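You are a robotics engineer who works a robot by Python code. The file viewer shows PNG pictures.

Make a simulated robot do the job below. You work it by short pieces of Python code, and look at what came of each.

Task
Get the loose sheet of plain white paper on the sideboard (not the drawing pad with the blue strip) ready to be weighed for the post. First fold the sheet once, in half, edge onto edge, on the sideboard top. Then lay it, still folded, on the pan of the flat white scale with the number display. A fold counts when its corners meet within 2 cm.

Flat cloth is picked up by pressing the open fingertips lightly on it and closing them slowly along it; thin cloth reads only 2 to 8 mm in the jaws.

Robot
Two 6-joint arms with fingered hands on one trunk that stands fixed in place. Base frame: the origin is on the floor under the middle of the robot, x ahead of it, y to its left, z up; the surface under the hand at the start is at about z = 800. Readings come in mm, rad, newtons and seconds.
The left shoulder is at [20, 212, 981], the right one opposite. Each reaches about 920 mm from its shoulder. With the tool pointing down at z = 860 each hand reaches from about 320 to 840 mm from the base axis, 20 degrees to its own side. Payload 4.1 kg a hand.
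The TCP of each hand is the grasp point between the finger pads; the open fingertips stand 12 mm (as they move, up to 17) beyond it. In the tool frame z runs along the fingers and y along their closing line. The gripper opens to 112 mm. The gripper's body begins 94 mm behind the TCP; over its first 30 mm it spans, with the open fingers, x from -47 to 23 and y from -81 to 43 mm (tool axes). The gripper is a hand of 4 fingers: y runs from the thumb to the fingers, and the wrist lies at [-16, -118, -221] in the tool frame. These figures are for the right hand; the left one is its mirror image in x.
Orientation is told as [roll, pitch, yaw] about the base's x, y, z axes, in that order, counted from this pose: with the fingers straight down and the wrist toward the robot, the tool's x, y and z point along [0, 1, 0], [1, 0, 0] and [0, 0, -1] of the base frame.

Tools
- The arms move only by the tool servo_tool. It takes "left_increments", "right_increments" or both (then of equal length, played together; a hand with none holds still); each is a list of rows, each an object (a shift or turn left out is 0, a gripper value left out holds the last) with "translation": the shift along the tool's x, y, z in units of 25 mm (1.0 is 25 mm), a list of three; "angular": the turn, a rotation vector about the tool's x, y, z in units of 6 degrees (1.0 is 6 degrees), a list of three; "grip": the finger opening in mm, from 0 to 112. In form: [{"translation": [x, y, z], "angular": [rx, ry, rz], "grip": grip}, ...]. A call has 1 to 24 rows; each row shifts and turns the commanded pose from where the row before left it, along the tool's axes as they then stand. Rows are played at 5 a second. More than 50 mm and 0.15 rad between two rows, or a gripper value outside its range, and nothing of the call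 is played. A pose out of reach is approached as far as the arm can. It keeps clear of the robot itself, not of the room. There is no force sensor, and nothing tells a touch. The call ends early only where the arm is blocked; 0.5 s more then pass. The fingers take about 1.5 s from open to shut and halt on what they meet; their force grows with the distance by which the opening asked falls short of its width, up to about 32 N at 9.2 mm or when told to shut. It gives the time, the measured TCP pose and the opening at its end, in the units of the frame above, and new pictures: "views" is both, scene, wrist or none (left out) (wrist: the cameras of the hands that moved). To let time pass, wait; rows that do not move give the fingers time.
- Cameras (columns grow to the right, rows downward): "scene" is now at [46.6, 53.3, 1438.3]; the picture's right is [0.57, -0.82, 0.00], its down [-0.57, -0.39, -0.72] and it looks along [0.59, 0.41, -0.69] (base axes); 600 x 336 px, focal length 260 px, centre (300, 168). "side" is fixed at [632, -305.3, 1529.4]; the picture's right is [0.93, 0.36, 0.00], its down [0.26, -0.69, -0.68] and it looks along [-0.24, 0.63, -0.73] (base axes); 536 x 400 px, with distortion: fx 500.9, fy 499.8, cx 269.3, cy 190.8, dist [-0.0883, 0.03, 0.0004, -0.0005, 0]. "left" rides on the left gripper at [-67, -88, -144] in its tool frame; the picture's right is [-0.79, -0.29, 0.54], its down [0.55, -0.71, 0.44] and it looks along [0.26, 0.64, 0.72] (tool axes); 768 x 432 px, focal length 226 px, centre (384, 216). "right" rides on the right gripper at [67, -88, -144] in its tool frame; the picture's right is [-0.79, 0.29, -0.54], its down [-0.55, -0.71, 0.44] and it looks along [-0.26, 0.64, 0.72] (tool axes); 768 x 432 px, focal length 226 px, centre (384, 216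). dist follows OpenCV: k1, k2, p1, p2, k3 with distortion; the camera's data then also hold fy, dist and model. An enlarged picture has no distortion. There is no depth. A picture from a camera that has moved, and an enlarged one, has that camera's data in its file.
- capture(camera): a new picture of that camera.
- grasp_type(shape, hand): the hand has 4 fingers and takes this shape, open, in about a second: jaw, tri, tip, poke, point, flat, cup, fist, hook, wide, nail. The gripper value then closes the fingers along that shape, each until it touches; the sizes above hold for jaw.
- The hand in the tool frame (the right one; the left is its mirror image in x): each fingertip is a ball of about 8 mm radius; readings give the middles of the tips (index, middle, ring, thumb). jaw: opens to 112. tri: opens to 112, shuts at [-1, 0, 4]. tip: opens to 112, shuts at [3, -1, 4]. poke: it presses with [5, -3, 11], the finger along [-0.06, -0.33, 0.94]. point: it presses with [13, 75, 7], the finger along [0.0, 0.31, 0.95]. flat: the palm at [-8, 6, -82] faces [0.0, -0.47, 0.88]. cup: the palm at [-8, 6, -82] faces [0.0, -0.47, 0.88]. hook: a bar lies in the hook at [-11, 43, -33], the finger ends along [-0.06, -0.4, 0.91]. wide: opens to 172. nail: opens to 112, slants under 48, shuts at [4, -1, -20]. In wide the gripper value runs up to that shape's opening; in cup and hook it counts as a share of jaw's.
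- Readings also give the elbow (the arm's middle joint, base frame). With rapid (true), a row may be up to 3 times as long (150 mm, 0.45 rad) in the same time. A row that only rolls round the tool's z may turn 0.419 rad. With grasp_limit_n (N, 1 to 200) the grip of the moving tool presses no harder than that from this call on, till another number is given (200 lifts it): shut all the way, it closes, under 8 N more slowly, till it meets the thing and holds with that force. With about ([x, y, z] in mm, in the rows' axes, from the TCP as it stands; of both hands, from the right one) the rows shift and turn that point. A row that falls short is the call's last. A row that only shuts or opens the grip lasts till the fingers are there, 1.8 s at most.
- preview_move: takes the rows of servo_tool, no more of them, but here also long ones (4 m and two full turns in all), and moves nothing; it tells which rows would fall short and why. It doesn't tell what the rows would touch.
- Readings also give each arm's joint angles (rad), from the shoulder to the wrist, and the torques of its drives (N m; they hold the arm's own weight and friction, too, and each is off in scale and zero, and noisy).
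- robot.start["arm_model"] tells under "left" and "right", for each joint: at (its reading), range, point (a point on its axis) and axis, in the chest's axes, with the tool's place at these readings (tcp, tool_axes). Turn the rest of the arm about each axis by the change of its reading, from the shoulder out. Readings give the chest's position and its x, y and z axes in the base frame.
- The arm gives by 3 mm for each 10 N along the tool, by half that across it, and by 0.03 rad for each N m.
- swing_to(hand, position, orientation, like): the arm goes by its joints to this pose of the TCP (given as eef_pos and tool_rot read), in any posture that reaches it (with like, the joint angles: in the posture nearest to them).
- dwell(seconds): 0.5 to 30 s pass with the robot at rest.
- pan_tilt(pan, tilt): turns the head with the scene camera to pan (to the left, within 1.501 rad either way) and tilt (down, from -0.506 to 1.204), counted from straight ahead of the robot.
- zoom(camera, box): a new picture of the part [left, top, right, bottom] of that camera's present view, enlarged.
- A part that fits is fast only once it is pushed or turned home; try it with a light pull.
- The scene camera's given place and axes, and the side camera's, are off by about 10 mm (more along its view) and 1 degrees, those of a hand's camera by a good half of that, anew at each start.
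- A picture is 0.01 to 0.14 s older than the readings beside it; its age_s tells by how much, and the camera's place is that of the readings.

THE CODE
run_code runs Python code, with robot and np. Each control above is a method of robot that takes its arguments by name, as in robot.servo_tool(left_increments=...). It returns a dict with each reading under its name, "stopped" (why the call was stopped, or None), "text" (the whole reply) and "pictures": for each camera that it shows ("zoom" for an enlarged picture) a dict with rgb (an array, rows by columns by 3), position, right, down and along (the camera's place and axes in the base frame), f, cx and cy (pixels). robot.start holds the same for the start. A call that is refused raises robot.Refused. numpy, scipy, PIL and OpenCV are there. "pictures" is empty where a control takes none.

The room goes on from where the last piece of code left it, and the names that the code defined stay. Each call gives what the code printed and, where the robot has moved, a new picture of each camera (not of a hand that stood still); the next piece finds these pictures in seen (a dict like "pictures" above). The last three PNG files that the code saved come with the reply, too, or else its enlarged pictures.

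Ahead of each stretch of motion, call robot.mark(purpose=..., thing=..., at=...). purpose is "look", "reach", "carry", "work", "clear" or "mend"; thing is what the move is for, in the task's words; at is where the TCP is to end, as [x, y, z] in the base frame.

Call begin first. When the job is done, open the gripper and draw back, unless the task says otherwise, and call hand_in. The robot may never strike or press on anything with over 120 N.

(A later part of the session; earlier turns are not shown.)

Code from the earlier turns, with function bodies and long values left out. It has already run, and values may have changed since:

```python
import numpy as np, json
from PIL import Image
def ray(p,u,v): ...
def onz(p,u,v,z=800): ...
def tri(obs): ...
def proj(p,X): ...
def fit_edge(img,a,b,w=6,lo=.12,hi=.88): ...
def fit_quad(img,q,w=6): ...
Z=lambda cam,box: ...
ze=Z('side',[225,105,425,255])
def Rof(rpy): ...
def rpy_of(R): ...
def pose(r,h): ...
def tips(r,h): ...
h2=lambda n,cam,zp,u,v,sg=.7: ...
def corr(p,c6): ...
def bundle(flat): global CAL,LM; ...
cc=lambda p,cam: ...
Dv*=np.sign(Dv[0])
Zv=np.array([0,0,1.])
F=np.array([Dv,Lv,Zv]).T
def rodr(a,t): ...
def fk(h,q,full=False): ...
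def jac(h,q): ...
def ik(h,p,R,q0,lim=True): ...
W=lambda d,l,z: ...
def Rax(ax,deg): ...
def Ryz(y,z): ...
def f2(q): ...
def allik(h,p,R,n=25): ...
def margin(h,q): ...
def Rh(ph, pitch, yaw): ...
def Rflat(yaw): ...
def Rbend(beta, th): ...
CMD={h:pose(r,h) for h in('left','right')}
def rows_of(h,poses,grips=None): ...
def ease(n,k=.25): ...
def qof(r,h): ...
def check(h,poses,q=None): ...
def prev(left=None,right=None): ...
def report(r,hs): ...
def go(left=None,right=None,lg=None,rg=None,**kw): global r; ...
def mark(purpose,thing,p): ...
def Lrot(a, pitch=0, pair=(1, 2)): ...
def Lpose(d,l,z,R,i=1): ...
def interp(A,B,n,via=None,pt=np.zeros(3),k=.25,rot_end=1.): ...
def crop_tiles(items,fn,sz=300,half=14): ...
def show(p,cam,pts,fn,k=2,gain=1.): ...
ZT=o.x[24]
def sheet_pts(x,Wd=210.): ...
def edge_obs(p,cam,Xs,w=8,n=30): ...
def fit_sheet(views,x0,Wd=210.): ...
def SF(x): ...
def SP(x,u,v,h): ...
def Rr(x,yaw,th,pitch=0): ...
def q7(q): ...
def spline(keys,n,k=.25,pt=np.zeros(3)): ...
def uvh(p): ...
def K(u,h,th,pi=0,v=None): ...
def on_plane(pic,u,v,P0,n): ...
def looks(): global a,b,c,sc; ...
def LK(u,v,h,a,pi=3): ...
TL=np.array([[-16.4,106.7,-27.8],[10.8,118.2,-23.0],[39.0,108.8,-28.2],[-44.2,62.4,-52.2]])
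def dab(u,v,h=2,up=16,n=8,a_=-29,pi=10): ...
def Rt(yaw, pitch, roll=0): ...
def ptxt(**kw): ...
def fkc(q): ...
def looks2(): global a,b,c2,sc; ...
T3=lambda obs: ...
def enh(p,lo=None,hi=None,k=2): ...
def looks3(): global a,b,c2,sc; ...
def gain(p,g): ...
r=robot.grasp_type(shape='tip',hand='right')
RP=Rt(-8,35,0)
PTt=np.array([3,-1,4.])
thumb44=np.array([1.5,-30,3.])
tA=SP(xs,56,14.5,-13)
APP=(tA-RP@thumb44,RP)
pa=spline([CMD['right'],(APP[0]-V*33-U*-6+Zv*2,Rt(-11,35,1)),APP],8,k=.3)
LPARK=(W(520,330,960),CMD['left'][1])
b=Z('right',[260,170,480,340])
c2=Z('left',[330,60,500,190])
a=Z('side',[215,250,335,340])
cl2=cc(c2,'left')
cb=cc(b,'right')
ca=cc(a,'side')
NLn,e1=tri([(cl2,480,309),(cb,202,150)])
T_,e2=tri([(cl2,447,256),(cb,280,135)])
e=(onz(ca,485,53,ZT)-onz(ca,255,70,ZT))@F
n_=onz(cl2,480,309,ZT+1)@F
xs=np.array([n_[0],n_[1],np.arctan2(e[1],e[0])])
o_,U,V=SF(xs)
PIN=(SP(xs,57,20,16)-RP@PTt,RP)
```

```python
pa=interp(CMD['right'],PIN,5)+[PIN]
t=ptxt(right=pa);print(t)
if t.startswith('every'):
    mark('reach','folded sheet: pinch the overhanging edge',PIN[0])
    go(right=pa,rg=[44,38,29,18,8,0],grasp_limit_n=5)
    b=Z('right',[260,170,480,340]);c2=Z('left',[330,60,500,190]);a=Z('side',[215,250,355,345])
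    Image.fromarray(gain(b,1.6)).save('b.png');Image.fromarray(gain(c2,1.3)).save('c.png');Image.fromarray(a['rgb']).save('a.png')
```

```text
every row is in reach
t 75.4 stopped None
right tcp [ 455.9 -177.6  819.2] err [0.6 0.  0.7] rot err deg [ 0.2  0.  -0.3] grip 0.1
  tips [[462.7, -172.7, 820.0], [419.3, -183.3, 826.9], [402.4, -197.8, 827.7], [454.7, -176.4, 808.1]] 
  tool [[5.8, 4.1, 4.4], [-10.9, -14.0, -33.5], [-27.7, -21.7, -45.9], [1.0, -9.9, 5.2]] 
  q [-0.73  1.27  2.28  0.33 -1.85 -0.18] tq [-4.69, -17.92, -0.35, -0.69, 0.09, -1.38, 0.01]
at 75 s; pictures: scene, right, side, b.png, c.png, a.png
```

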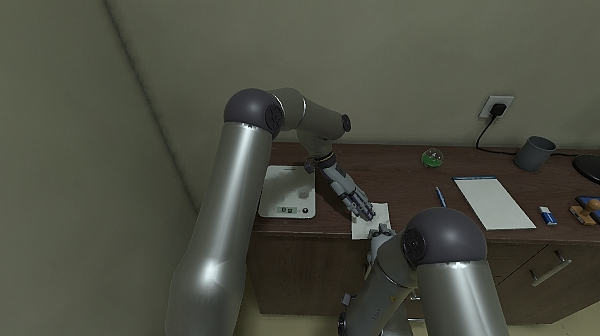

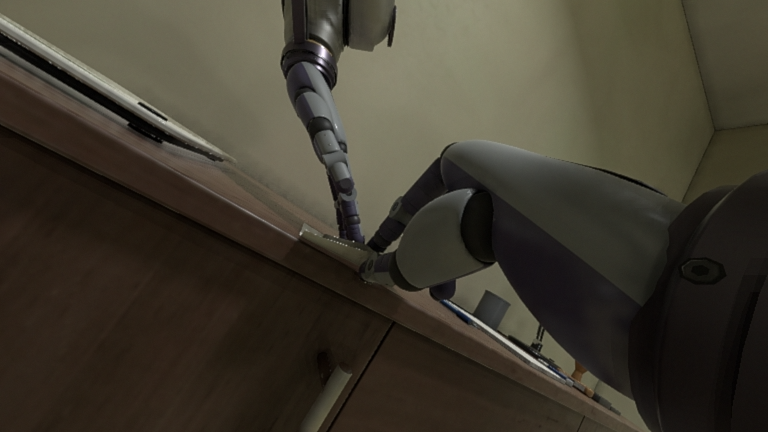

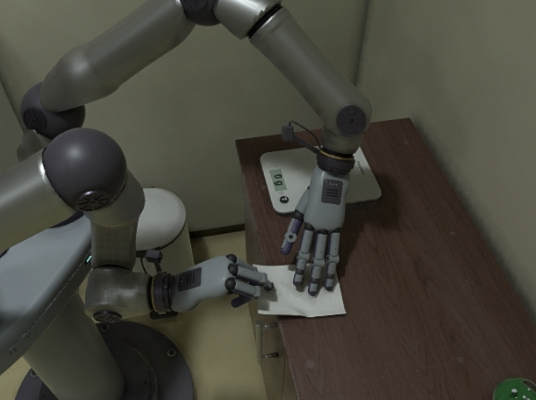

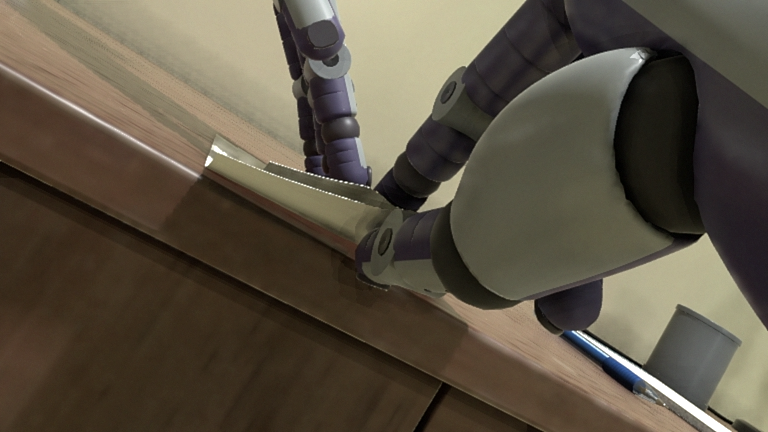

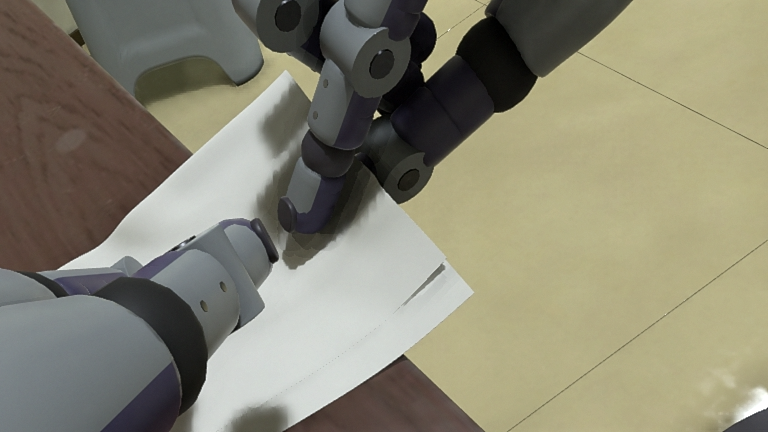

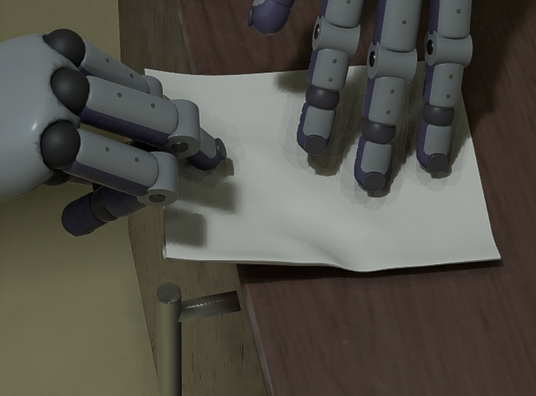

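```python
pL,RL=CMD['left']
def LW(d,l,z,a_,pi=5):
    R=Lrot(a_,pi);return (W(d,l,z)-R@TL[1],R)
pathL=spline([CMD['left'],(pL+Zv*30,RL),LW(570,-130,900,-5,9),LW(620,60,945,25,6),LW(640,235,945,52,3)],19,k=.3,pt=TL[1])
def RW(d,l,z,yaw,pi):
    R=Rt(yaw,pi);return (W(d,l,z)-R@PTt,R)
pathR=[CMD['right']]*8+spline([CMD['right'],RW(468,-176,850,-8,40),RW(495,-165,895,-7,46),RW(530,-140,930,-6,50)],11,k=.3,pt=PTt)
Qs=check('left',pathL);print((fk('left',Qs[-1],True)[2]@F).round());check('right',pathR)
print(np.array([(p+R@TL[1])@F for p,R in pathL]).round()[:12])
t=ptxt(left=pathL,right=pathR);print(t)
if t.startswith('every'):
    mark('carry','folded sheet (left hand clears the way)',pathR[-1][0])
    go(left=pathL,right=pathR)
    b=Z('right',[220,150,480,400]);a=Z('side',[230,190,400,330]);sc=Z('scene',[325,165,415,240])
    Image.fromarray(gain(b,1.4)).save('b.png');Image.fromarray(a['rgb']).save('a.png');Image.fromarray(sc['rgb']).save('sc.png')
```

```text
left end [ 0.92  0.12  1.72  0.50  0.92 -1.28] min [ 0.05  0.12  1.44  0.20  0.92 -1.31] max [ 0.92  0.74  1.72  0.50  1.12 -1.19] margin 0.85 step 0.08
[[ 101.  121.  829.]
 [ 131.  167.  980.]
 [ 273.  297. 1301.]
 [ 363.  330. 1285.]
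 [ 489.  410. 1150.]
 [ 513.  377. 1093.]]
right end [-0.84  0.84  1.98  0.57 -0.92 -0.52] min [-0.84  0.84  1.98  0.32 -1.86 -0.52] max [-0.72  1.27  2.30  0.57 -0.92 -0.19] margin 0.15 step 0.12
[[ 533. -187.  812.]
 [ 533. -187.  827.]
 [ 534. -185.  844.]
 [ 542. -173.  865.]
 [ 558. -149.  888.]
 [ 574. -124.  903.]
 [ 586.  -98.  915.]
 [ 595.  -67.  925.]
 [ 603.  -33.  934.]
 [ 609.    1.  940.]
 [ 616.   36.  944.]
 [ 622.   69.  945.]]
every row is in reach
t 79.7 stopped None
left tcp [539.4 297.7 930.3] err [ 2.6  1.3 -0.4] rot err deg [-0.1  0.2 -0.1] grip 0.0
  tips [[618.1, 222.7, 955.2], [642.1, 236.6, 943.4], [653.1, 264.7, 944.0], [570.7, 231.5, 987.0]] 
  tool [[-16.4, 106.7, -27.8], [11.1, 117.7, -21.9], [39.4, 109.0, -27.9], [-44.2, 62.4, -52.2]] 
  q [ 0.92  0.13  1.71  0.50  0.93 -1.27] tq [-2.14, -14.88, 0.76, -4.96, 0.18, 0.01, 0.03]
right tcp [ 529.1 -142.   933.7] err [ 1.2  0.8 -0. ] rot err deg [ 0.  -0.1 -0.4] grip 0.1
  tips [[535.2, -136.5, 931.9], [481.9, -148.4, 958.5], [469.6, -164.1, 966.3], [524.5, -141.0, 924.0]] 
  tool [[6.1, 3.0, 4.9], [-11.7, -19.4, -48.7], [-28.6, -22.4, -61.4], [0.4, -9.8, 4.4]] 
  q [-0.84  0.85  1.97  0.58 -0.92 -0.52] tq [-4.8, -17.81, 0.38, -5.09, -0.97, -1.32, 0.05]
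at 80 s; pictures: scene, right, left, side, b.png, a.png, sc.png
```

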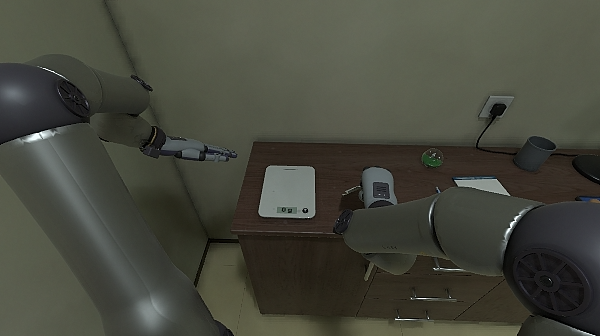

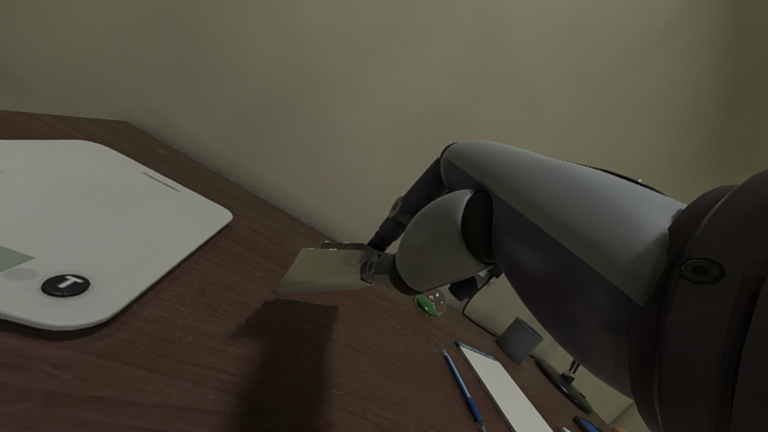

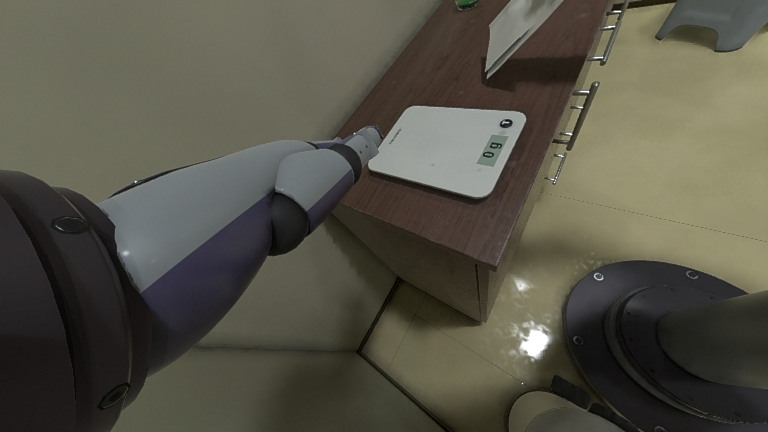

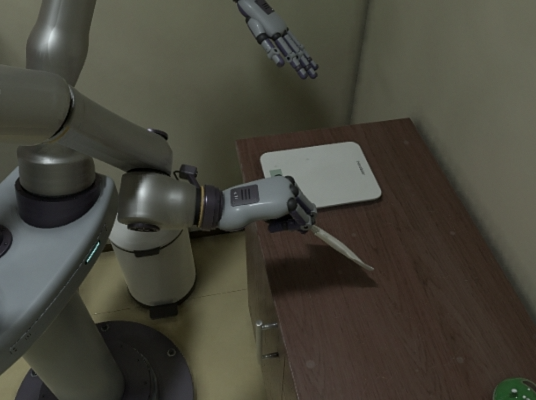

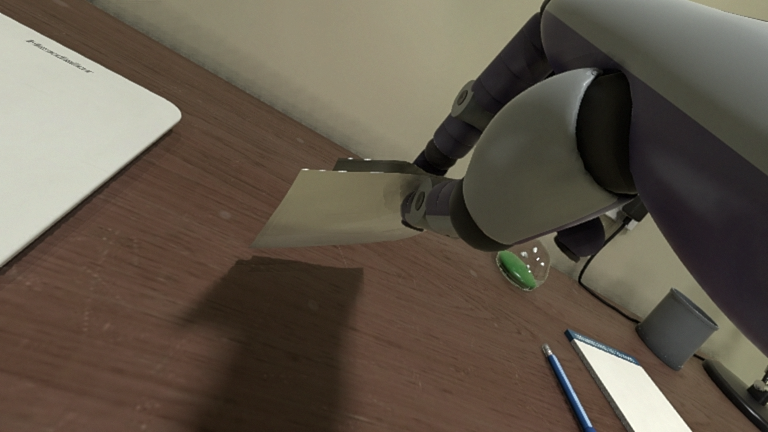

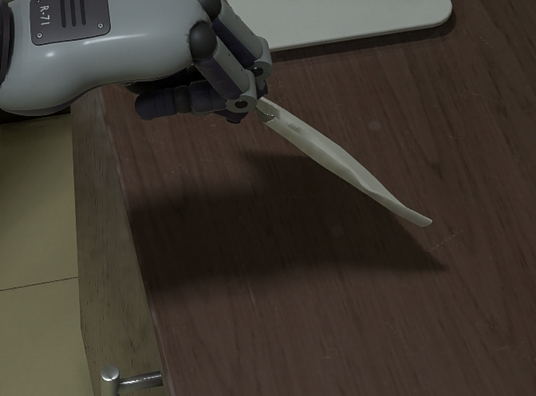

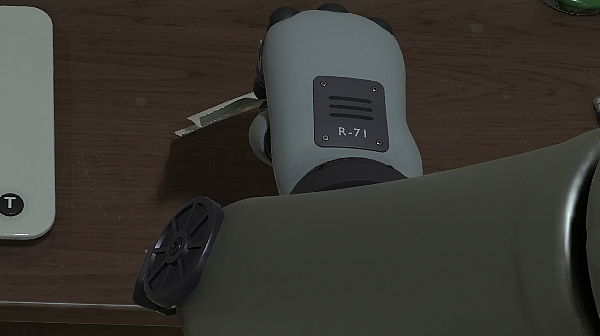

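```python
cb=cc(b,'right');ca=cc(a,'side');cs=cc(sc,'scene');c2=Z('left',[450,0,600,100]);cl2=cc(c2,'left')
Image.fromarray(gain(c2,1.4)).save('c.png')
p,R=pose(r,'right')
for n,ob in[('far open',[(cb,250,247),(cc(seen['left'],'left'),486,79)]),('near open',[(cb,302,169),(cs,174,132)]),('far open2',[(cb,250,247),(cs,187,118)]),('far fold',[(ca,432,223),(cc(seen['left'],'left'),489,27)])]:
    X,e=tri(ob);print(n,X@F,e,(X-p)@R)
zs_=Z('scene',[250,155,330,225]);css=cc(zs_,'scene');Image.fromarray(zs_['rgb']).save('s.png')
print([onz(cc(ze,'side'),u/2,v/2,817.5)@F for u,v in[(450,222),(560,537),(780,360),(228,420)]])
```

```text
far open [ 606.6 -101.5  813.3] [0.3, 0.3] [ 48.8 -22.1 138.8]
near open [507.8 -81.7 923.3] [1.6, 1.6] [ 57.5 -28.1 -10. ]
far open2 [ 636.6 -111.4  791.9] [4.7, 4.7] [ 42.3 -12.1 175.1]
far fold [ 636.2 -195.4  853.5] [0.3, 0.3] [-41.2  34.4 133.6]
[array([619.9, 152.6, 817.5]), array([615.8, -21. , 817.5]), array([726.8,  50.3, 817.5]), array([507.6,  60.7, 817.5])]
at 80 s; pictures: c.png, s.png
```

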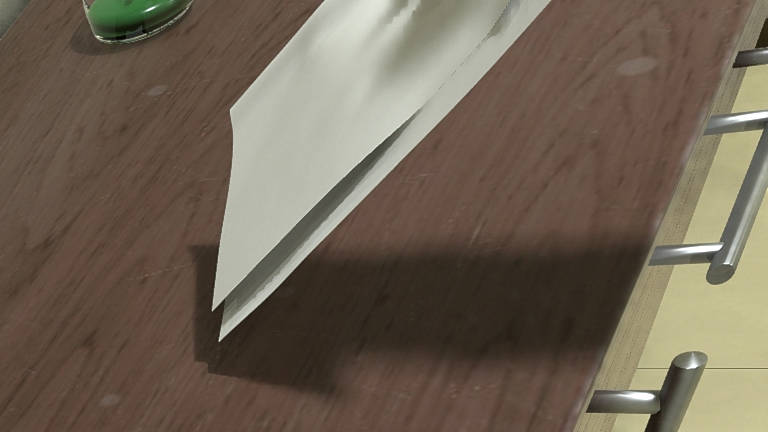

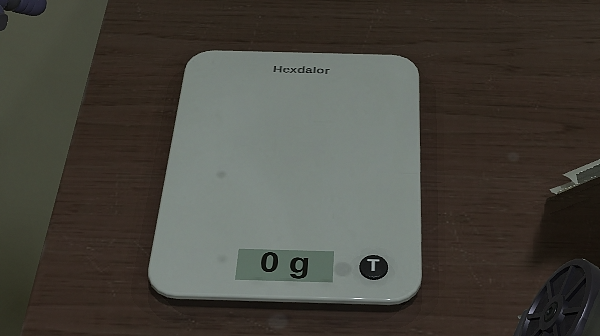

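```python
SH=np.array([[48.8,-22.1,138.8],[-41.2,34.4,133.6],[57.5,-28.1,-10],[-33,26,-14]])
def RW(d,l,z,yaw,pi,ro=0):
    R=Rt(yaw,pi,ro);return (W(d,l,z)-R@PTt,R)
YW,RO=6,16
keys=[CMD['right'],RW(558,-90,940,-2,42,8),RW(590,0,932,4,37,14),RW(603,52,915,YW,36,RO),RW(603,62,893,YW,36,RO)]
pc=spline(keys,12,k=.3,pt=PTt)
keys2=[keys[-1],RW(597,63,868,YW,36,RO),RW(587,63,845,YW,36,RO)]
pd=spline(keys2,6,k=.3,pt=PTt)
check('right',pc+pd)
for p,R in pc+pd[-1:]:print(((p+SH@R.T)@F).round().astype(int).tolist())
END=pd[-1];OUT=(END[0]-F@Rax([0,0,1],YW)@np.array([55,0,-4.]),END[1])
print(ptxt(right=pc+pd+[OUT]))
print([((END[0]+END[1]@np.array(t))@F).round().tolist() for t in[(1,-17,10),(1,-26,-17),(0,-46,-80),(-12,-27,-48),(-29,-30,-61),(67,-88,-144)]])
```

```text
right end [-1.12  1.39  1.50  0.68 -1.20 -0.25] min [-1.12  0.85  1.46  0.57 -1.20 -0.50] max [-0.85  1.39  1.97  0.71 -0.94 -0.25] margin 0.60 step 0.08
[[611, -95, 817], [640, -189, 857], [510, -76, 925], [538, -171, 963]]
[[622, -81, 824], [649, -176, 863], [518, -64, 929], [544, -160, 966]]
[[638, -60, 833], [662, -157, 871], [529, -46, 934], [552, -142, 968]]
[[655, -36, 840], [677, -134, 875], [541, -23, 935], [562, -122, 968]]
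[[666, -10, 842], [688, -108, 876], [550, 0, 935], [571, -99, 966]]
[[676, 17, 843], [698, -82, 875], [557, 23, 933], [579, -76, 963]]
[[684, 44, 843], [707, -55, 874], [564, 47, 931], [586, -53, 959]]
[[692, 70, 842], [715, -29, 871], [570, 71, 928], [593, -29, 954]]
[[699, 98, 836], [723, -2, 864], [577, 96, 922], [600, -4, 947]]
[[702, 114, 828], [726, 14, 855], [579, 111, 913], [602, 11, 937]]
[[702, 120, 815], [726, 20, 842], [579, 117, 900], [603, 17, 924]]
[[702, 122, 808], [726, 22, 834], [579, 120, 892], [602, 20, 917]]
[[686, 123, 760], [710, 23, 786], [563, 121, 844], [586, 21, 869]]
every row is in reach
[[582.0, 65.0, 829.0], [555.0, 65.0, 837.0], [493.0, 63.0, 859.0], [529.0, 50.0, 852.0], [516.0, 33.0, 854.0], [420.0, 131.0, 879.0]]
at 80 s; pictures: scene, side
```

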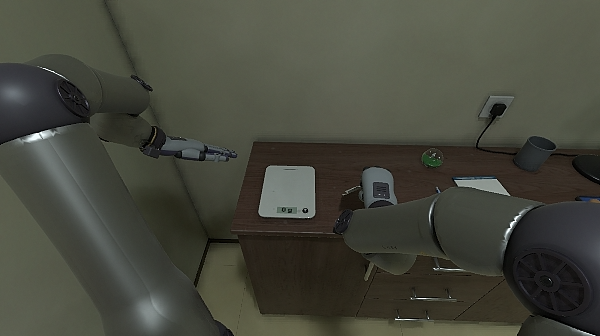

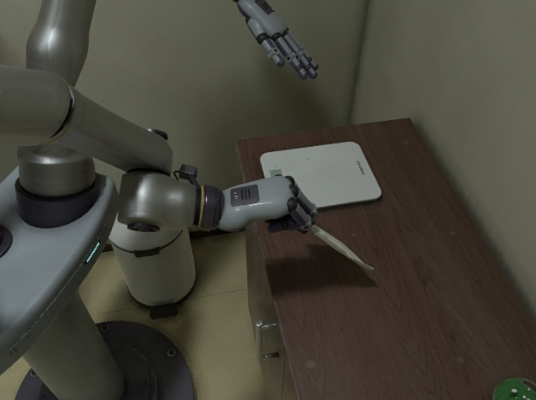

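```python
keys=[CMD['right'],RW(556,-90,946,-2,42,8),RW(587,0,938,4,37,14),RW(599,52,922,YW,36,RO),RW(599,61,901,YW,36,RO)]
pc=spline(keys,13,k=.3,pt=PTt);t=ptxt(right=pc);print(t)
if t.startswith('every'):
    mark('carry','folded sheet onto the scale',pc[-1][0])
    go(right=pc)
    b=Z('right',[180,130,480,360]);a=Z('side',[235,95,415,230]);c2=Z('left',[350,20,560,210])
    Image.fromarray(gain(b,1.3)).save('b.png');Image.fromarray(a['rgb']).resize((1072,792),Image.LANCZOS).save('a.png');Image.fromarray(gain(c2,1.3)).save('c.png')
```

```text
every row is in reach
t 82.8 stopped None
right tcp [598.6  57.7 905.6] err [2.4 0.2 2.1] rot err deg [-0.   0.3 -0.3] grip 0.1
  tips [[603.8, 62.9, 906.5], [547.2, 46.7, 916.8], [534.1, 29.9, 918.3], [596.3, 60.6, 895.5]] 
  tool [[5.6, 2.7, 4.1], [-11.7, -19.4, -48.7], [-28.6, -22.4, -61.4], [0.4, -9.8, 4.4]] 
  q [-1.12  1.28  1.47  0.73 -1.09 -0.35] tq [-3.26, -23.42, -0.18, -6.08, -1.22, -1.29, 0.04]
at 83 s; pictures: scene, right, side, b.png, a.png, c.png
```

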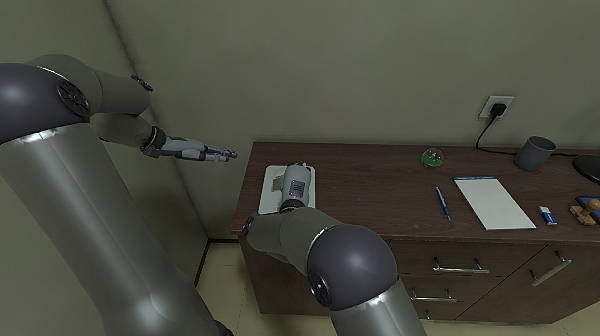

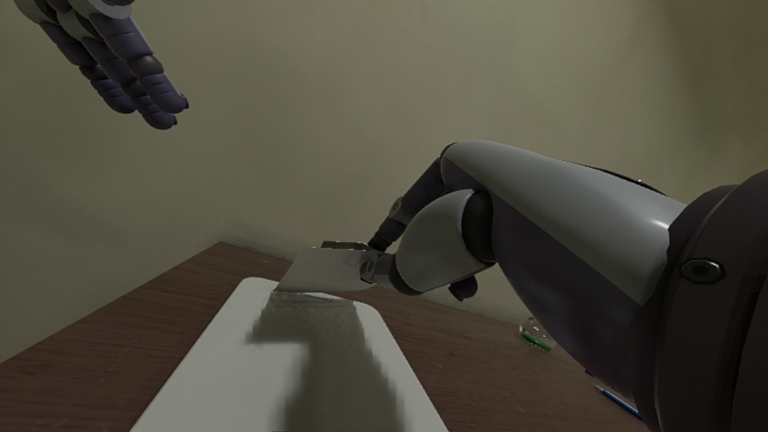

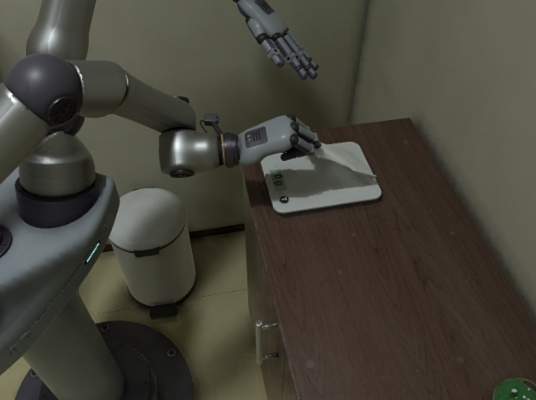

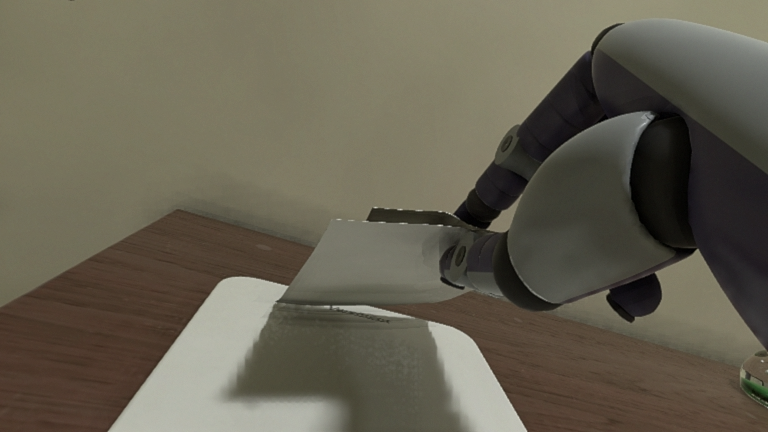

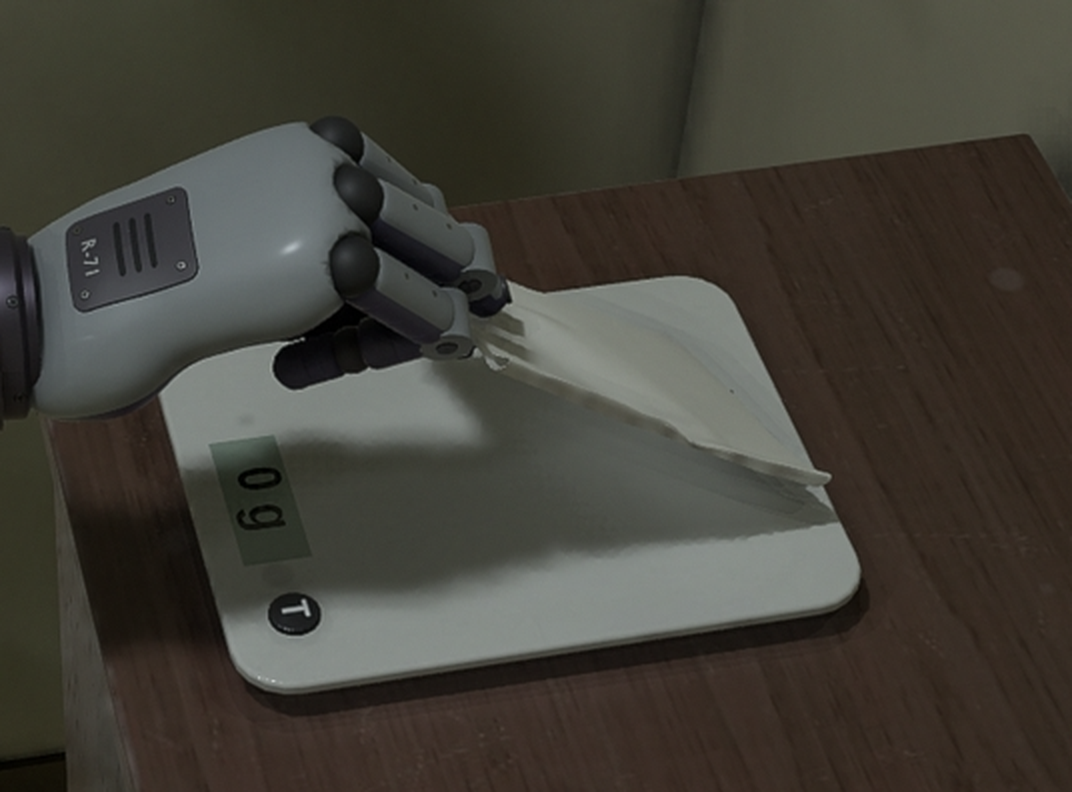

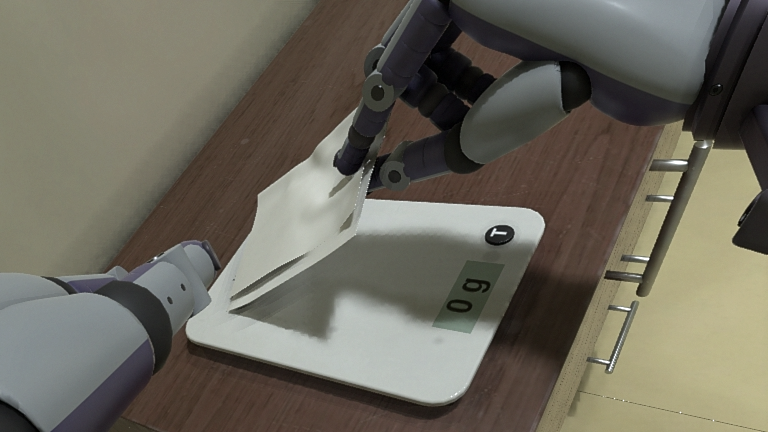

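```python
for yw,pi,ro in[(6,25,16),(6,25,22),(8,23,20),(4,27,16)]:
    keys2=[CMD['right'],RW(592,62,872,(yw+6)/2,(pi+36)/2,(ro+16)/2),RW(581,63,846,yw,pi,ro)]
    pd=spline(keys2,8,k=.3,pt=PTt);END=pd[-1];OUT=(END[0]-F@Rax([0,0,1],yw)@np.array([45,0,-3.]),END[1])
    check('right',pd+[OUT]);print(yw,pi,ro,ptxt(right=pd+[OUT]))
    print([((END[0]+END[1]@np.array(t))@F).round().tolist() for t in[(1,-17,10),(1,-26,-17),(0,-46,-80),(0,-62,-110),(-12,-27,-48),(-29,-30,-61),(67,-88,-144)]])
```

```text
right end [-1.17  1.45  1.67  0.64 -1.57 -0.06] min [-1.17  1.29  1.49  0.59 -1.57 -0.32] max [-1.12  1.49  1.67  0.71 -1.12 -0.06] margin 0.44 step 0.18
6 25 16 every row is in reach
[[579.0, 65.0, 829.0], [551.0, 65.0, 833.0], [486.0, 63.0, 842.0], [452.0, 63.0, 840.0], [523.0, 50.0, 842.0], [509.0, 33.0, 840.0], [411.0, 131.0, 849.0]]
right end [-1.19  1.46  1.63  0.72 -1.54  0.00] min [-1.19  1.29  1.45  0.67 -1.54 -0.32] max [-1.12  1.50  1.63  0.72 -1.12  0.00] margin 0.46 step 0.18
6 25 22 every row is in reach
[[579.0, 67.0, 829.0], [551.0, 67.0, 833.0], [486.0, 67.0, 843.0], [452.0, 70.0, 842.0], [522.0, 53.0, 841.0], [508.0, 36.0, 838.0], [414.0, 138.0, 857.0]]
right end [-1.16  1.47  1.67  0.63 -1.60  0.02] min [-1.16  1.29  1.48  0.58 -1.60 -0.31] max [-1.12  1.51  1.67  0.70 -1.13  0.02] margin 0.41 step 0.18
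8 23 20 every row is in reach
[[580.0, 66.0, 829.0], [552.0, 66.0, 832.0], [486.0, 62.0, 839.0], [452.0, 63.0, 837.0], [523.0, 50.0, 839.0], [510.0, 33.0, 836.0], [410.0, 130.0, 849.0]]
right end [-1.19  1.44  1.65  0.70 -1.52 -0.09] min [-1.19  1.29  1.48  0.65 -1.52 -0.32] max [-1.12  1.48  1.65  0.71 -1.12 -0.09] margin 0.49 step 0.18
4 27 16 every row is in reach
[[579.0, 65.0, 829.0], [551.0, 66.0, 834.0], [486.0, 66.0, 845.0], [452.0, 68.0, 845.0], [522.0, 52.0, 844.0], [508.0, 35.0, 843.0], [414.0, 137.0, 854.0]]
at 83 s; pictures: scene, side
```

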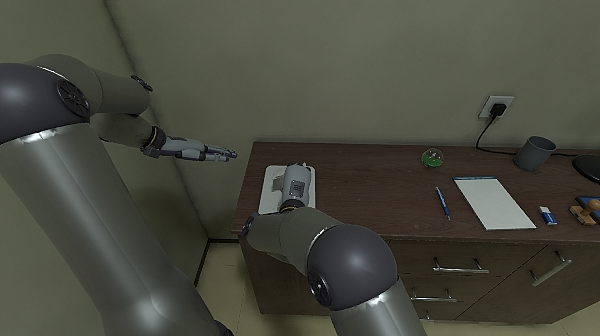

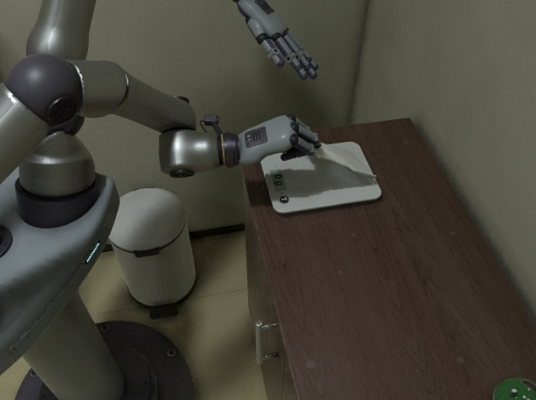

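```python
yw,pi,ro=6,25,20
pd=spline([CMD['right'],RW(591,62,872,6,30,18),RW(580,63,844,yw,pi,ro)],8,k=.3,pt=PTt);t=ptxt(right=pd);print(t)
if t.startswith('every'):
    mark('carry','folded sheet onto the scale',pd[-1][0])
    go(right=pd)
    b=Z('right',[230,170,480,340]);a=Z('side',[245,120,395,230]);c2=Z('left',[350,60,560,215])
    Image.fromarray(gain(b,1.3)).save('b.png');Image.fromarray(a['rgb']).resize((1072,792),Image.LANCZOS).save('a.png');Image.fromarray(gain(c2,1.3)).save('c.png')
```

```text
every row is in reach
t 84.7 stopped None
right tcp [577.9  60.3 847. ] err [1.2 0.8 1.4] rot err deg [0.4 0.4 0. ] grip 0.1
  tips [[583.0, 65.2, 849.3], [525.1, 50.3, 847.7], [511.6, 34.0, 845.2], [577.6, 64.1, 836.9]] 
  tool [[5.6, 2.7, 4.1], [-11.7, -19.4, -48.7], [-28.6, -22.4, -61.4], [0.4, -9.8, 4.4]] 
  q [-1.14  1.50  1.46  0.65 -1.44 -0.09] tq [-2.85, -24.01, 0.03, -4.67, -0.85, -1.34, 0.08]
at 85 s; pictures: scene, right, side, b.png, a.png, c.png
```

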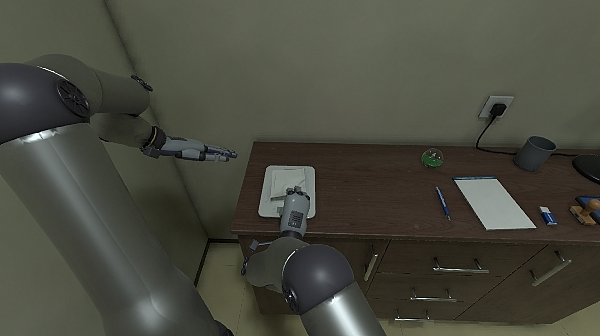

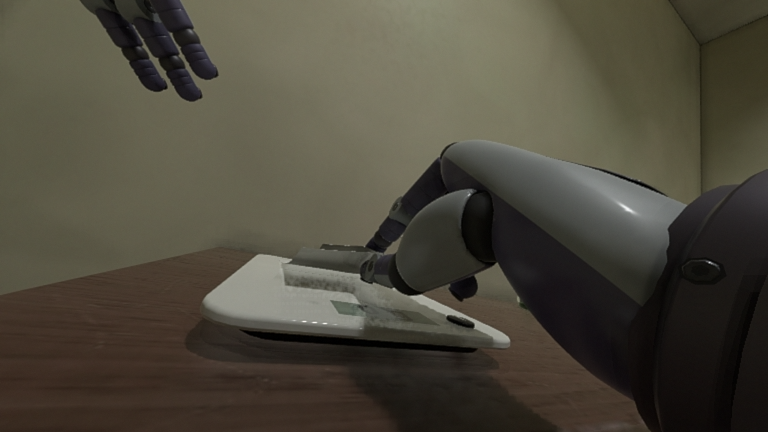

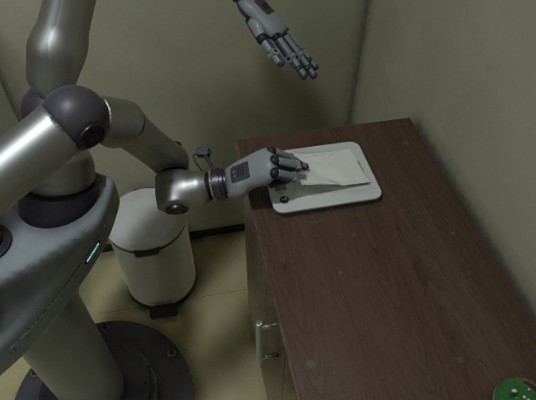

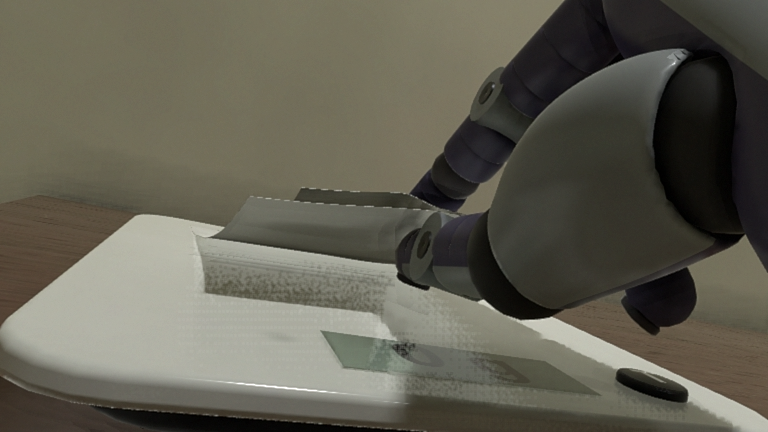

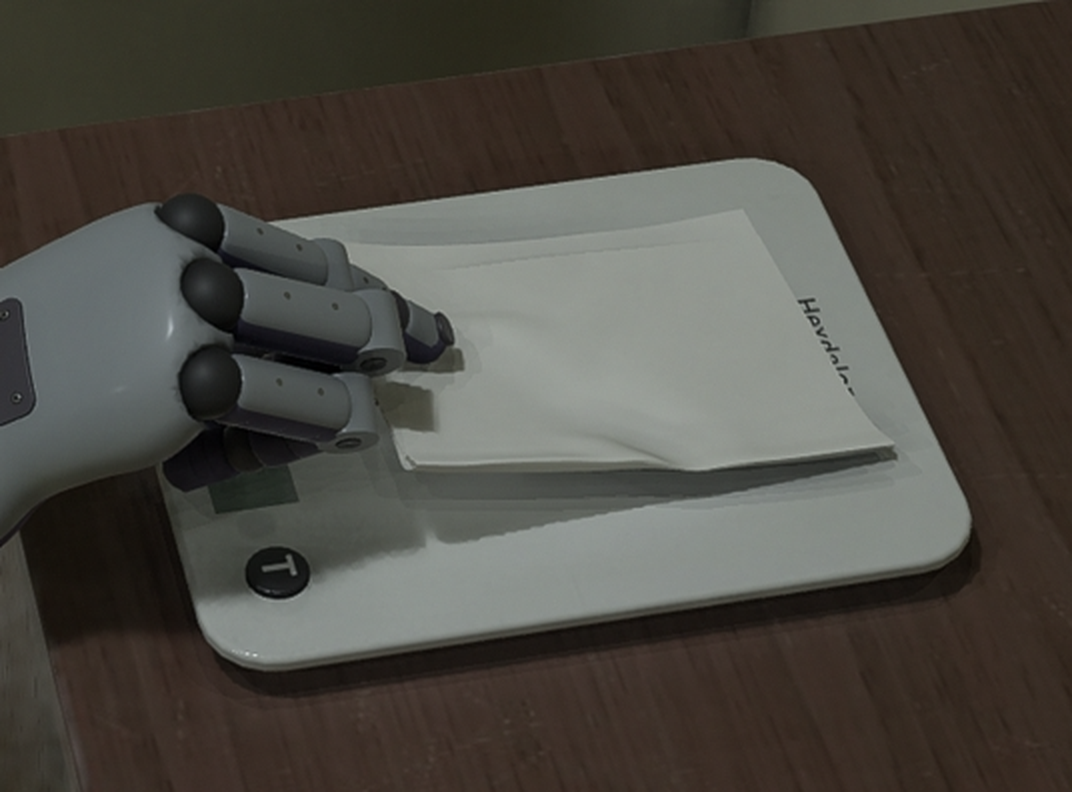

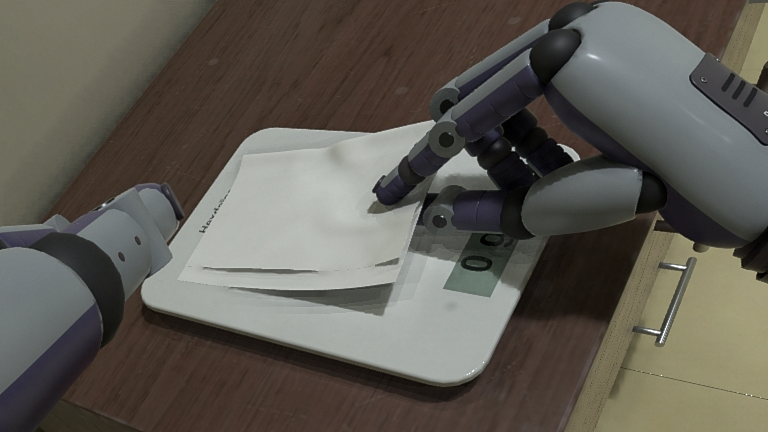

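```python
ca=cc(a,'side');print([onz(ca,u/2,v/2,818.5)@F for u,v in[(742,209),(896,452)]])
LH=LW(676,84,824,30,6);print((LH[0]+TL@LH[1].T)@F)
pl=spline([CMD['left'],LW(664,130,900,37,5),LW(675,88,852,30,6),LH],10,k=.3,pt=TL[1]);check('left',pl)
pR,RR=CMD['right'];bk=F@Rax([0,0,1],6)@np.array([-1,0,0.])
o1=(pR+bk*46+Zv*2,RR)
pr_=[(pR+Zv*1,RR)]*2+interp((pR+Zv*1,RR),o1,6)
t=ptxt(left=pl+[LH]*8,right=[CMD['right']]*10+pr_);print(t)
if t.startswith('every'):
    mark('reach','folded sheet: steady it on the pan',LH[0])
    go(left=pl)
    a=Z('side',[245,120,395,230]);b=Z('right',[230,170,480,340])
    Image.fromarray(gain(b,1.3)).save('b.png');Image.fromarray(a['rgb']).resize((1072,792),Image.LANCZOS).save('a.png')
```

```text
[array([702.4, 128.6, 818.5]), array([714. ,  23.6, 818.5])]
[[648.7  80.2 835.6]
 [676.   84.  824. ]
 [696.1 106.5 824. ]
 [609.2 104.8 869.8]]
left end [ 0.64  0.50  1.58  0.41  0.83 -1.35] min [ 0.63  0.13  1.57  0.39  0.83 -1.35] max [ 0.90  0.50  1.72  0.49  0.92 -1.25] margin 0.85 step 0.06
every row is in reach
t 87.2 stopped None
left tcp [605.  180.  817.6] err [2.2 0.1 1.6] rot err deg [ 0.1 -0.2  0. ] grip 0.0
  tips [[650.9, 80.3, 837.1], [678.9, 83.5, 825.5], [699.4, 105.8, 826.7], [611.3, 104.8, 871.2]] 
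  tool [[-16.4, 106.7, -27.8], [11.0, 119.1, -23.1], [39.2, 110.0, -29.4], [-44.2, 62.4, -52.2]] 
  q [ 0.64  0.50  1.58  0.41  0.83 -1.35] tq [-3.84, -18.19, 0.72, -4.58, 0.2, 0.16, 0.03]
at 87 s; pictures: scene, left, side, b.png, a.png
```

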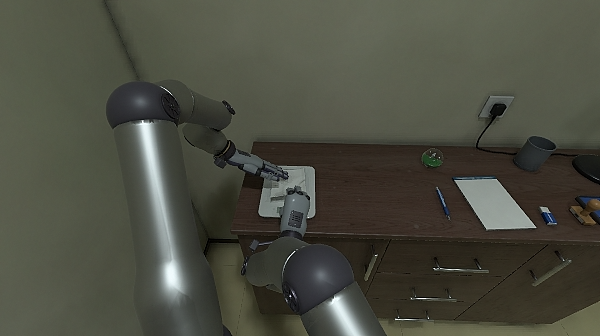

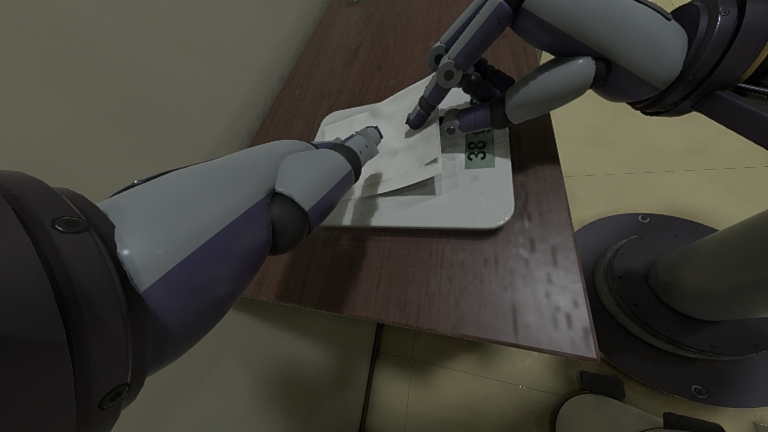

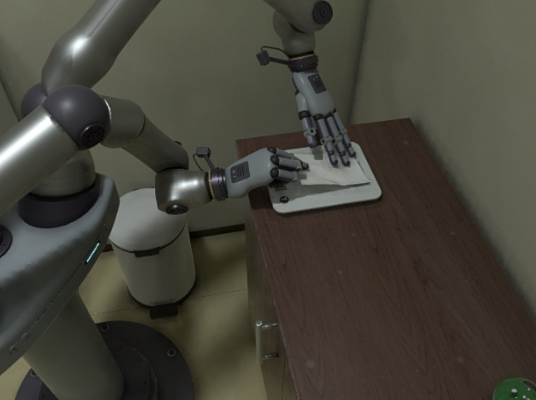

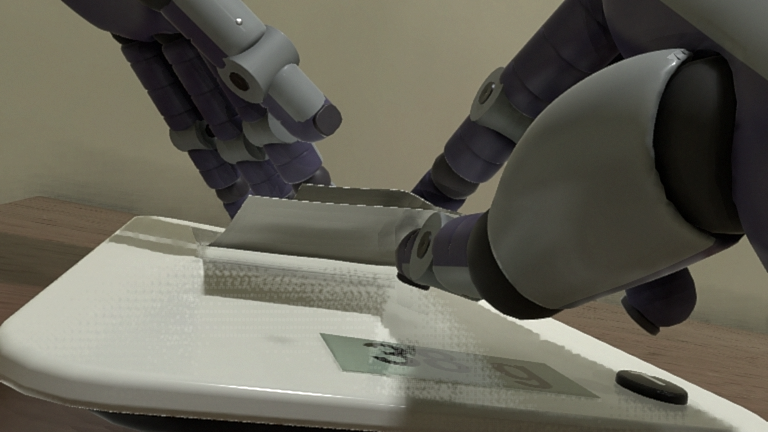

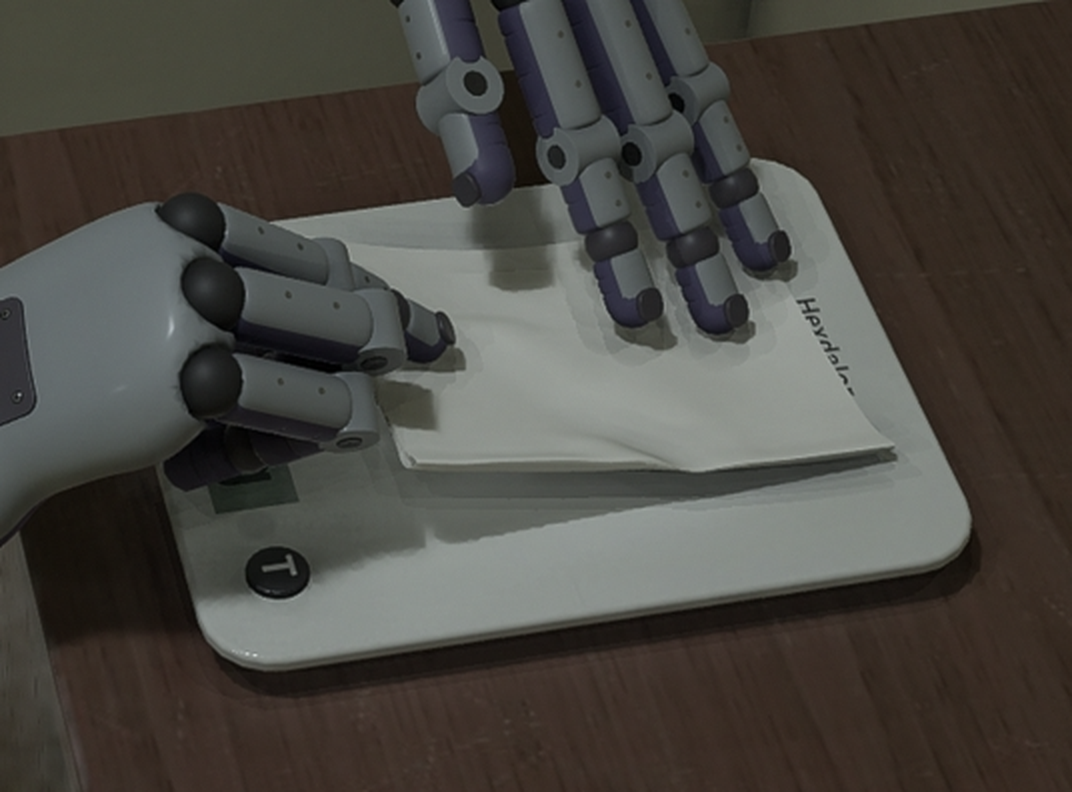

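```python
pr_=[(pR+Zv*1,RR)]*2+spline([(pR+Zv*1,RR),(pR+bk*40+Zv*2,RR),RW(515,45,862,6,31,14),RW(490,-10,905,4,42,6)],11,k=.3)
check('right',pr_);t=ptxt(right=pr_);print(t)
print(np.array([(p+R@np.array([1,-14,4]))@F for p,R in pr_]).round())
if t.startswith('every'):
    mark('clear','folded sheet: let go on the pan',pr_[-1][0])
    go(right=pr_,rg=[10]*8+[16,26,36,46,56])
    a=Z('side',[245,120,395,230]);b=Z('right',[120,150,420,380]);c2=Z('left',[290,70,540,250])
    Image.fromarray(gain(b,1.3)).save('b.png');Image.fromarray(a['rgb']).resize((1072,792),Image.LANCZOS).save('a.png');Image.fromarray(gain(c2,1.3)).save('c.png')
```

```text
right end [-1.11  1.03  2.07  0.59 -1.26 -0.25] min [-1.18  1.03  1.47  0.59 -1.54 -0.25] max [-1.11  1.50  2.07  0.68 -1.26 -0.03] margin 0.47 step 0.11
every row is in reach
[[574.  65. 833.]
 [574.  65. 833.]
 [569.  65. 833.]
 [558.  65. 833.]
 [542.  63. 834.]
 [527.  58. 836.]
 [513.  50. 846.]
 [504.  39. 856.]
 [496.  27. 865.]
 [490.  15. 876.]
 [485.   2. 885.]
 [482.  -7. 892.]
 [481. -11. 895.]]
t 90.3 stopped None
right tcp [490.6 -12.3 910.4] err [2.9 1.  2.2] rot err deg [ 0.4 -0.1 -0.1] grip 53.5
  tips [[517.1, -4.1, 932.8], [453.9, -24.0, 921.0], [442.6, -40.1, 922.6], [469.2, -9.9, 882.6]] 
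  tool [[10.1, 33.8, 5.1], [-10.9, -16.0, -35.0], [-26.8, -21.4, -45.3], [0.0, -35.1, 2.8]] 
  q [-1.10  1.03  2.05  0.59 -1.25 -0.25] tq [-3.63, -17.54, -0.17, -4.18, -0.54, -1.41, 0.03]
at 90 s; pictures: scene, right, side, b.png, a.png, c.png
```

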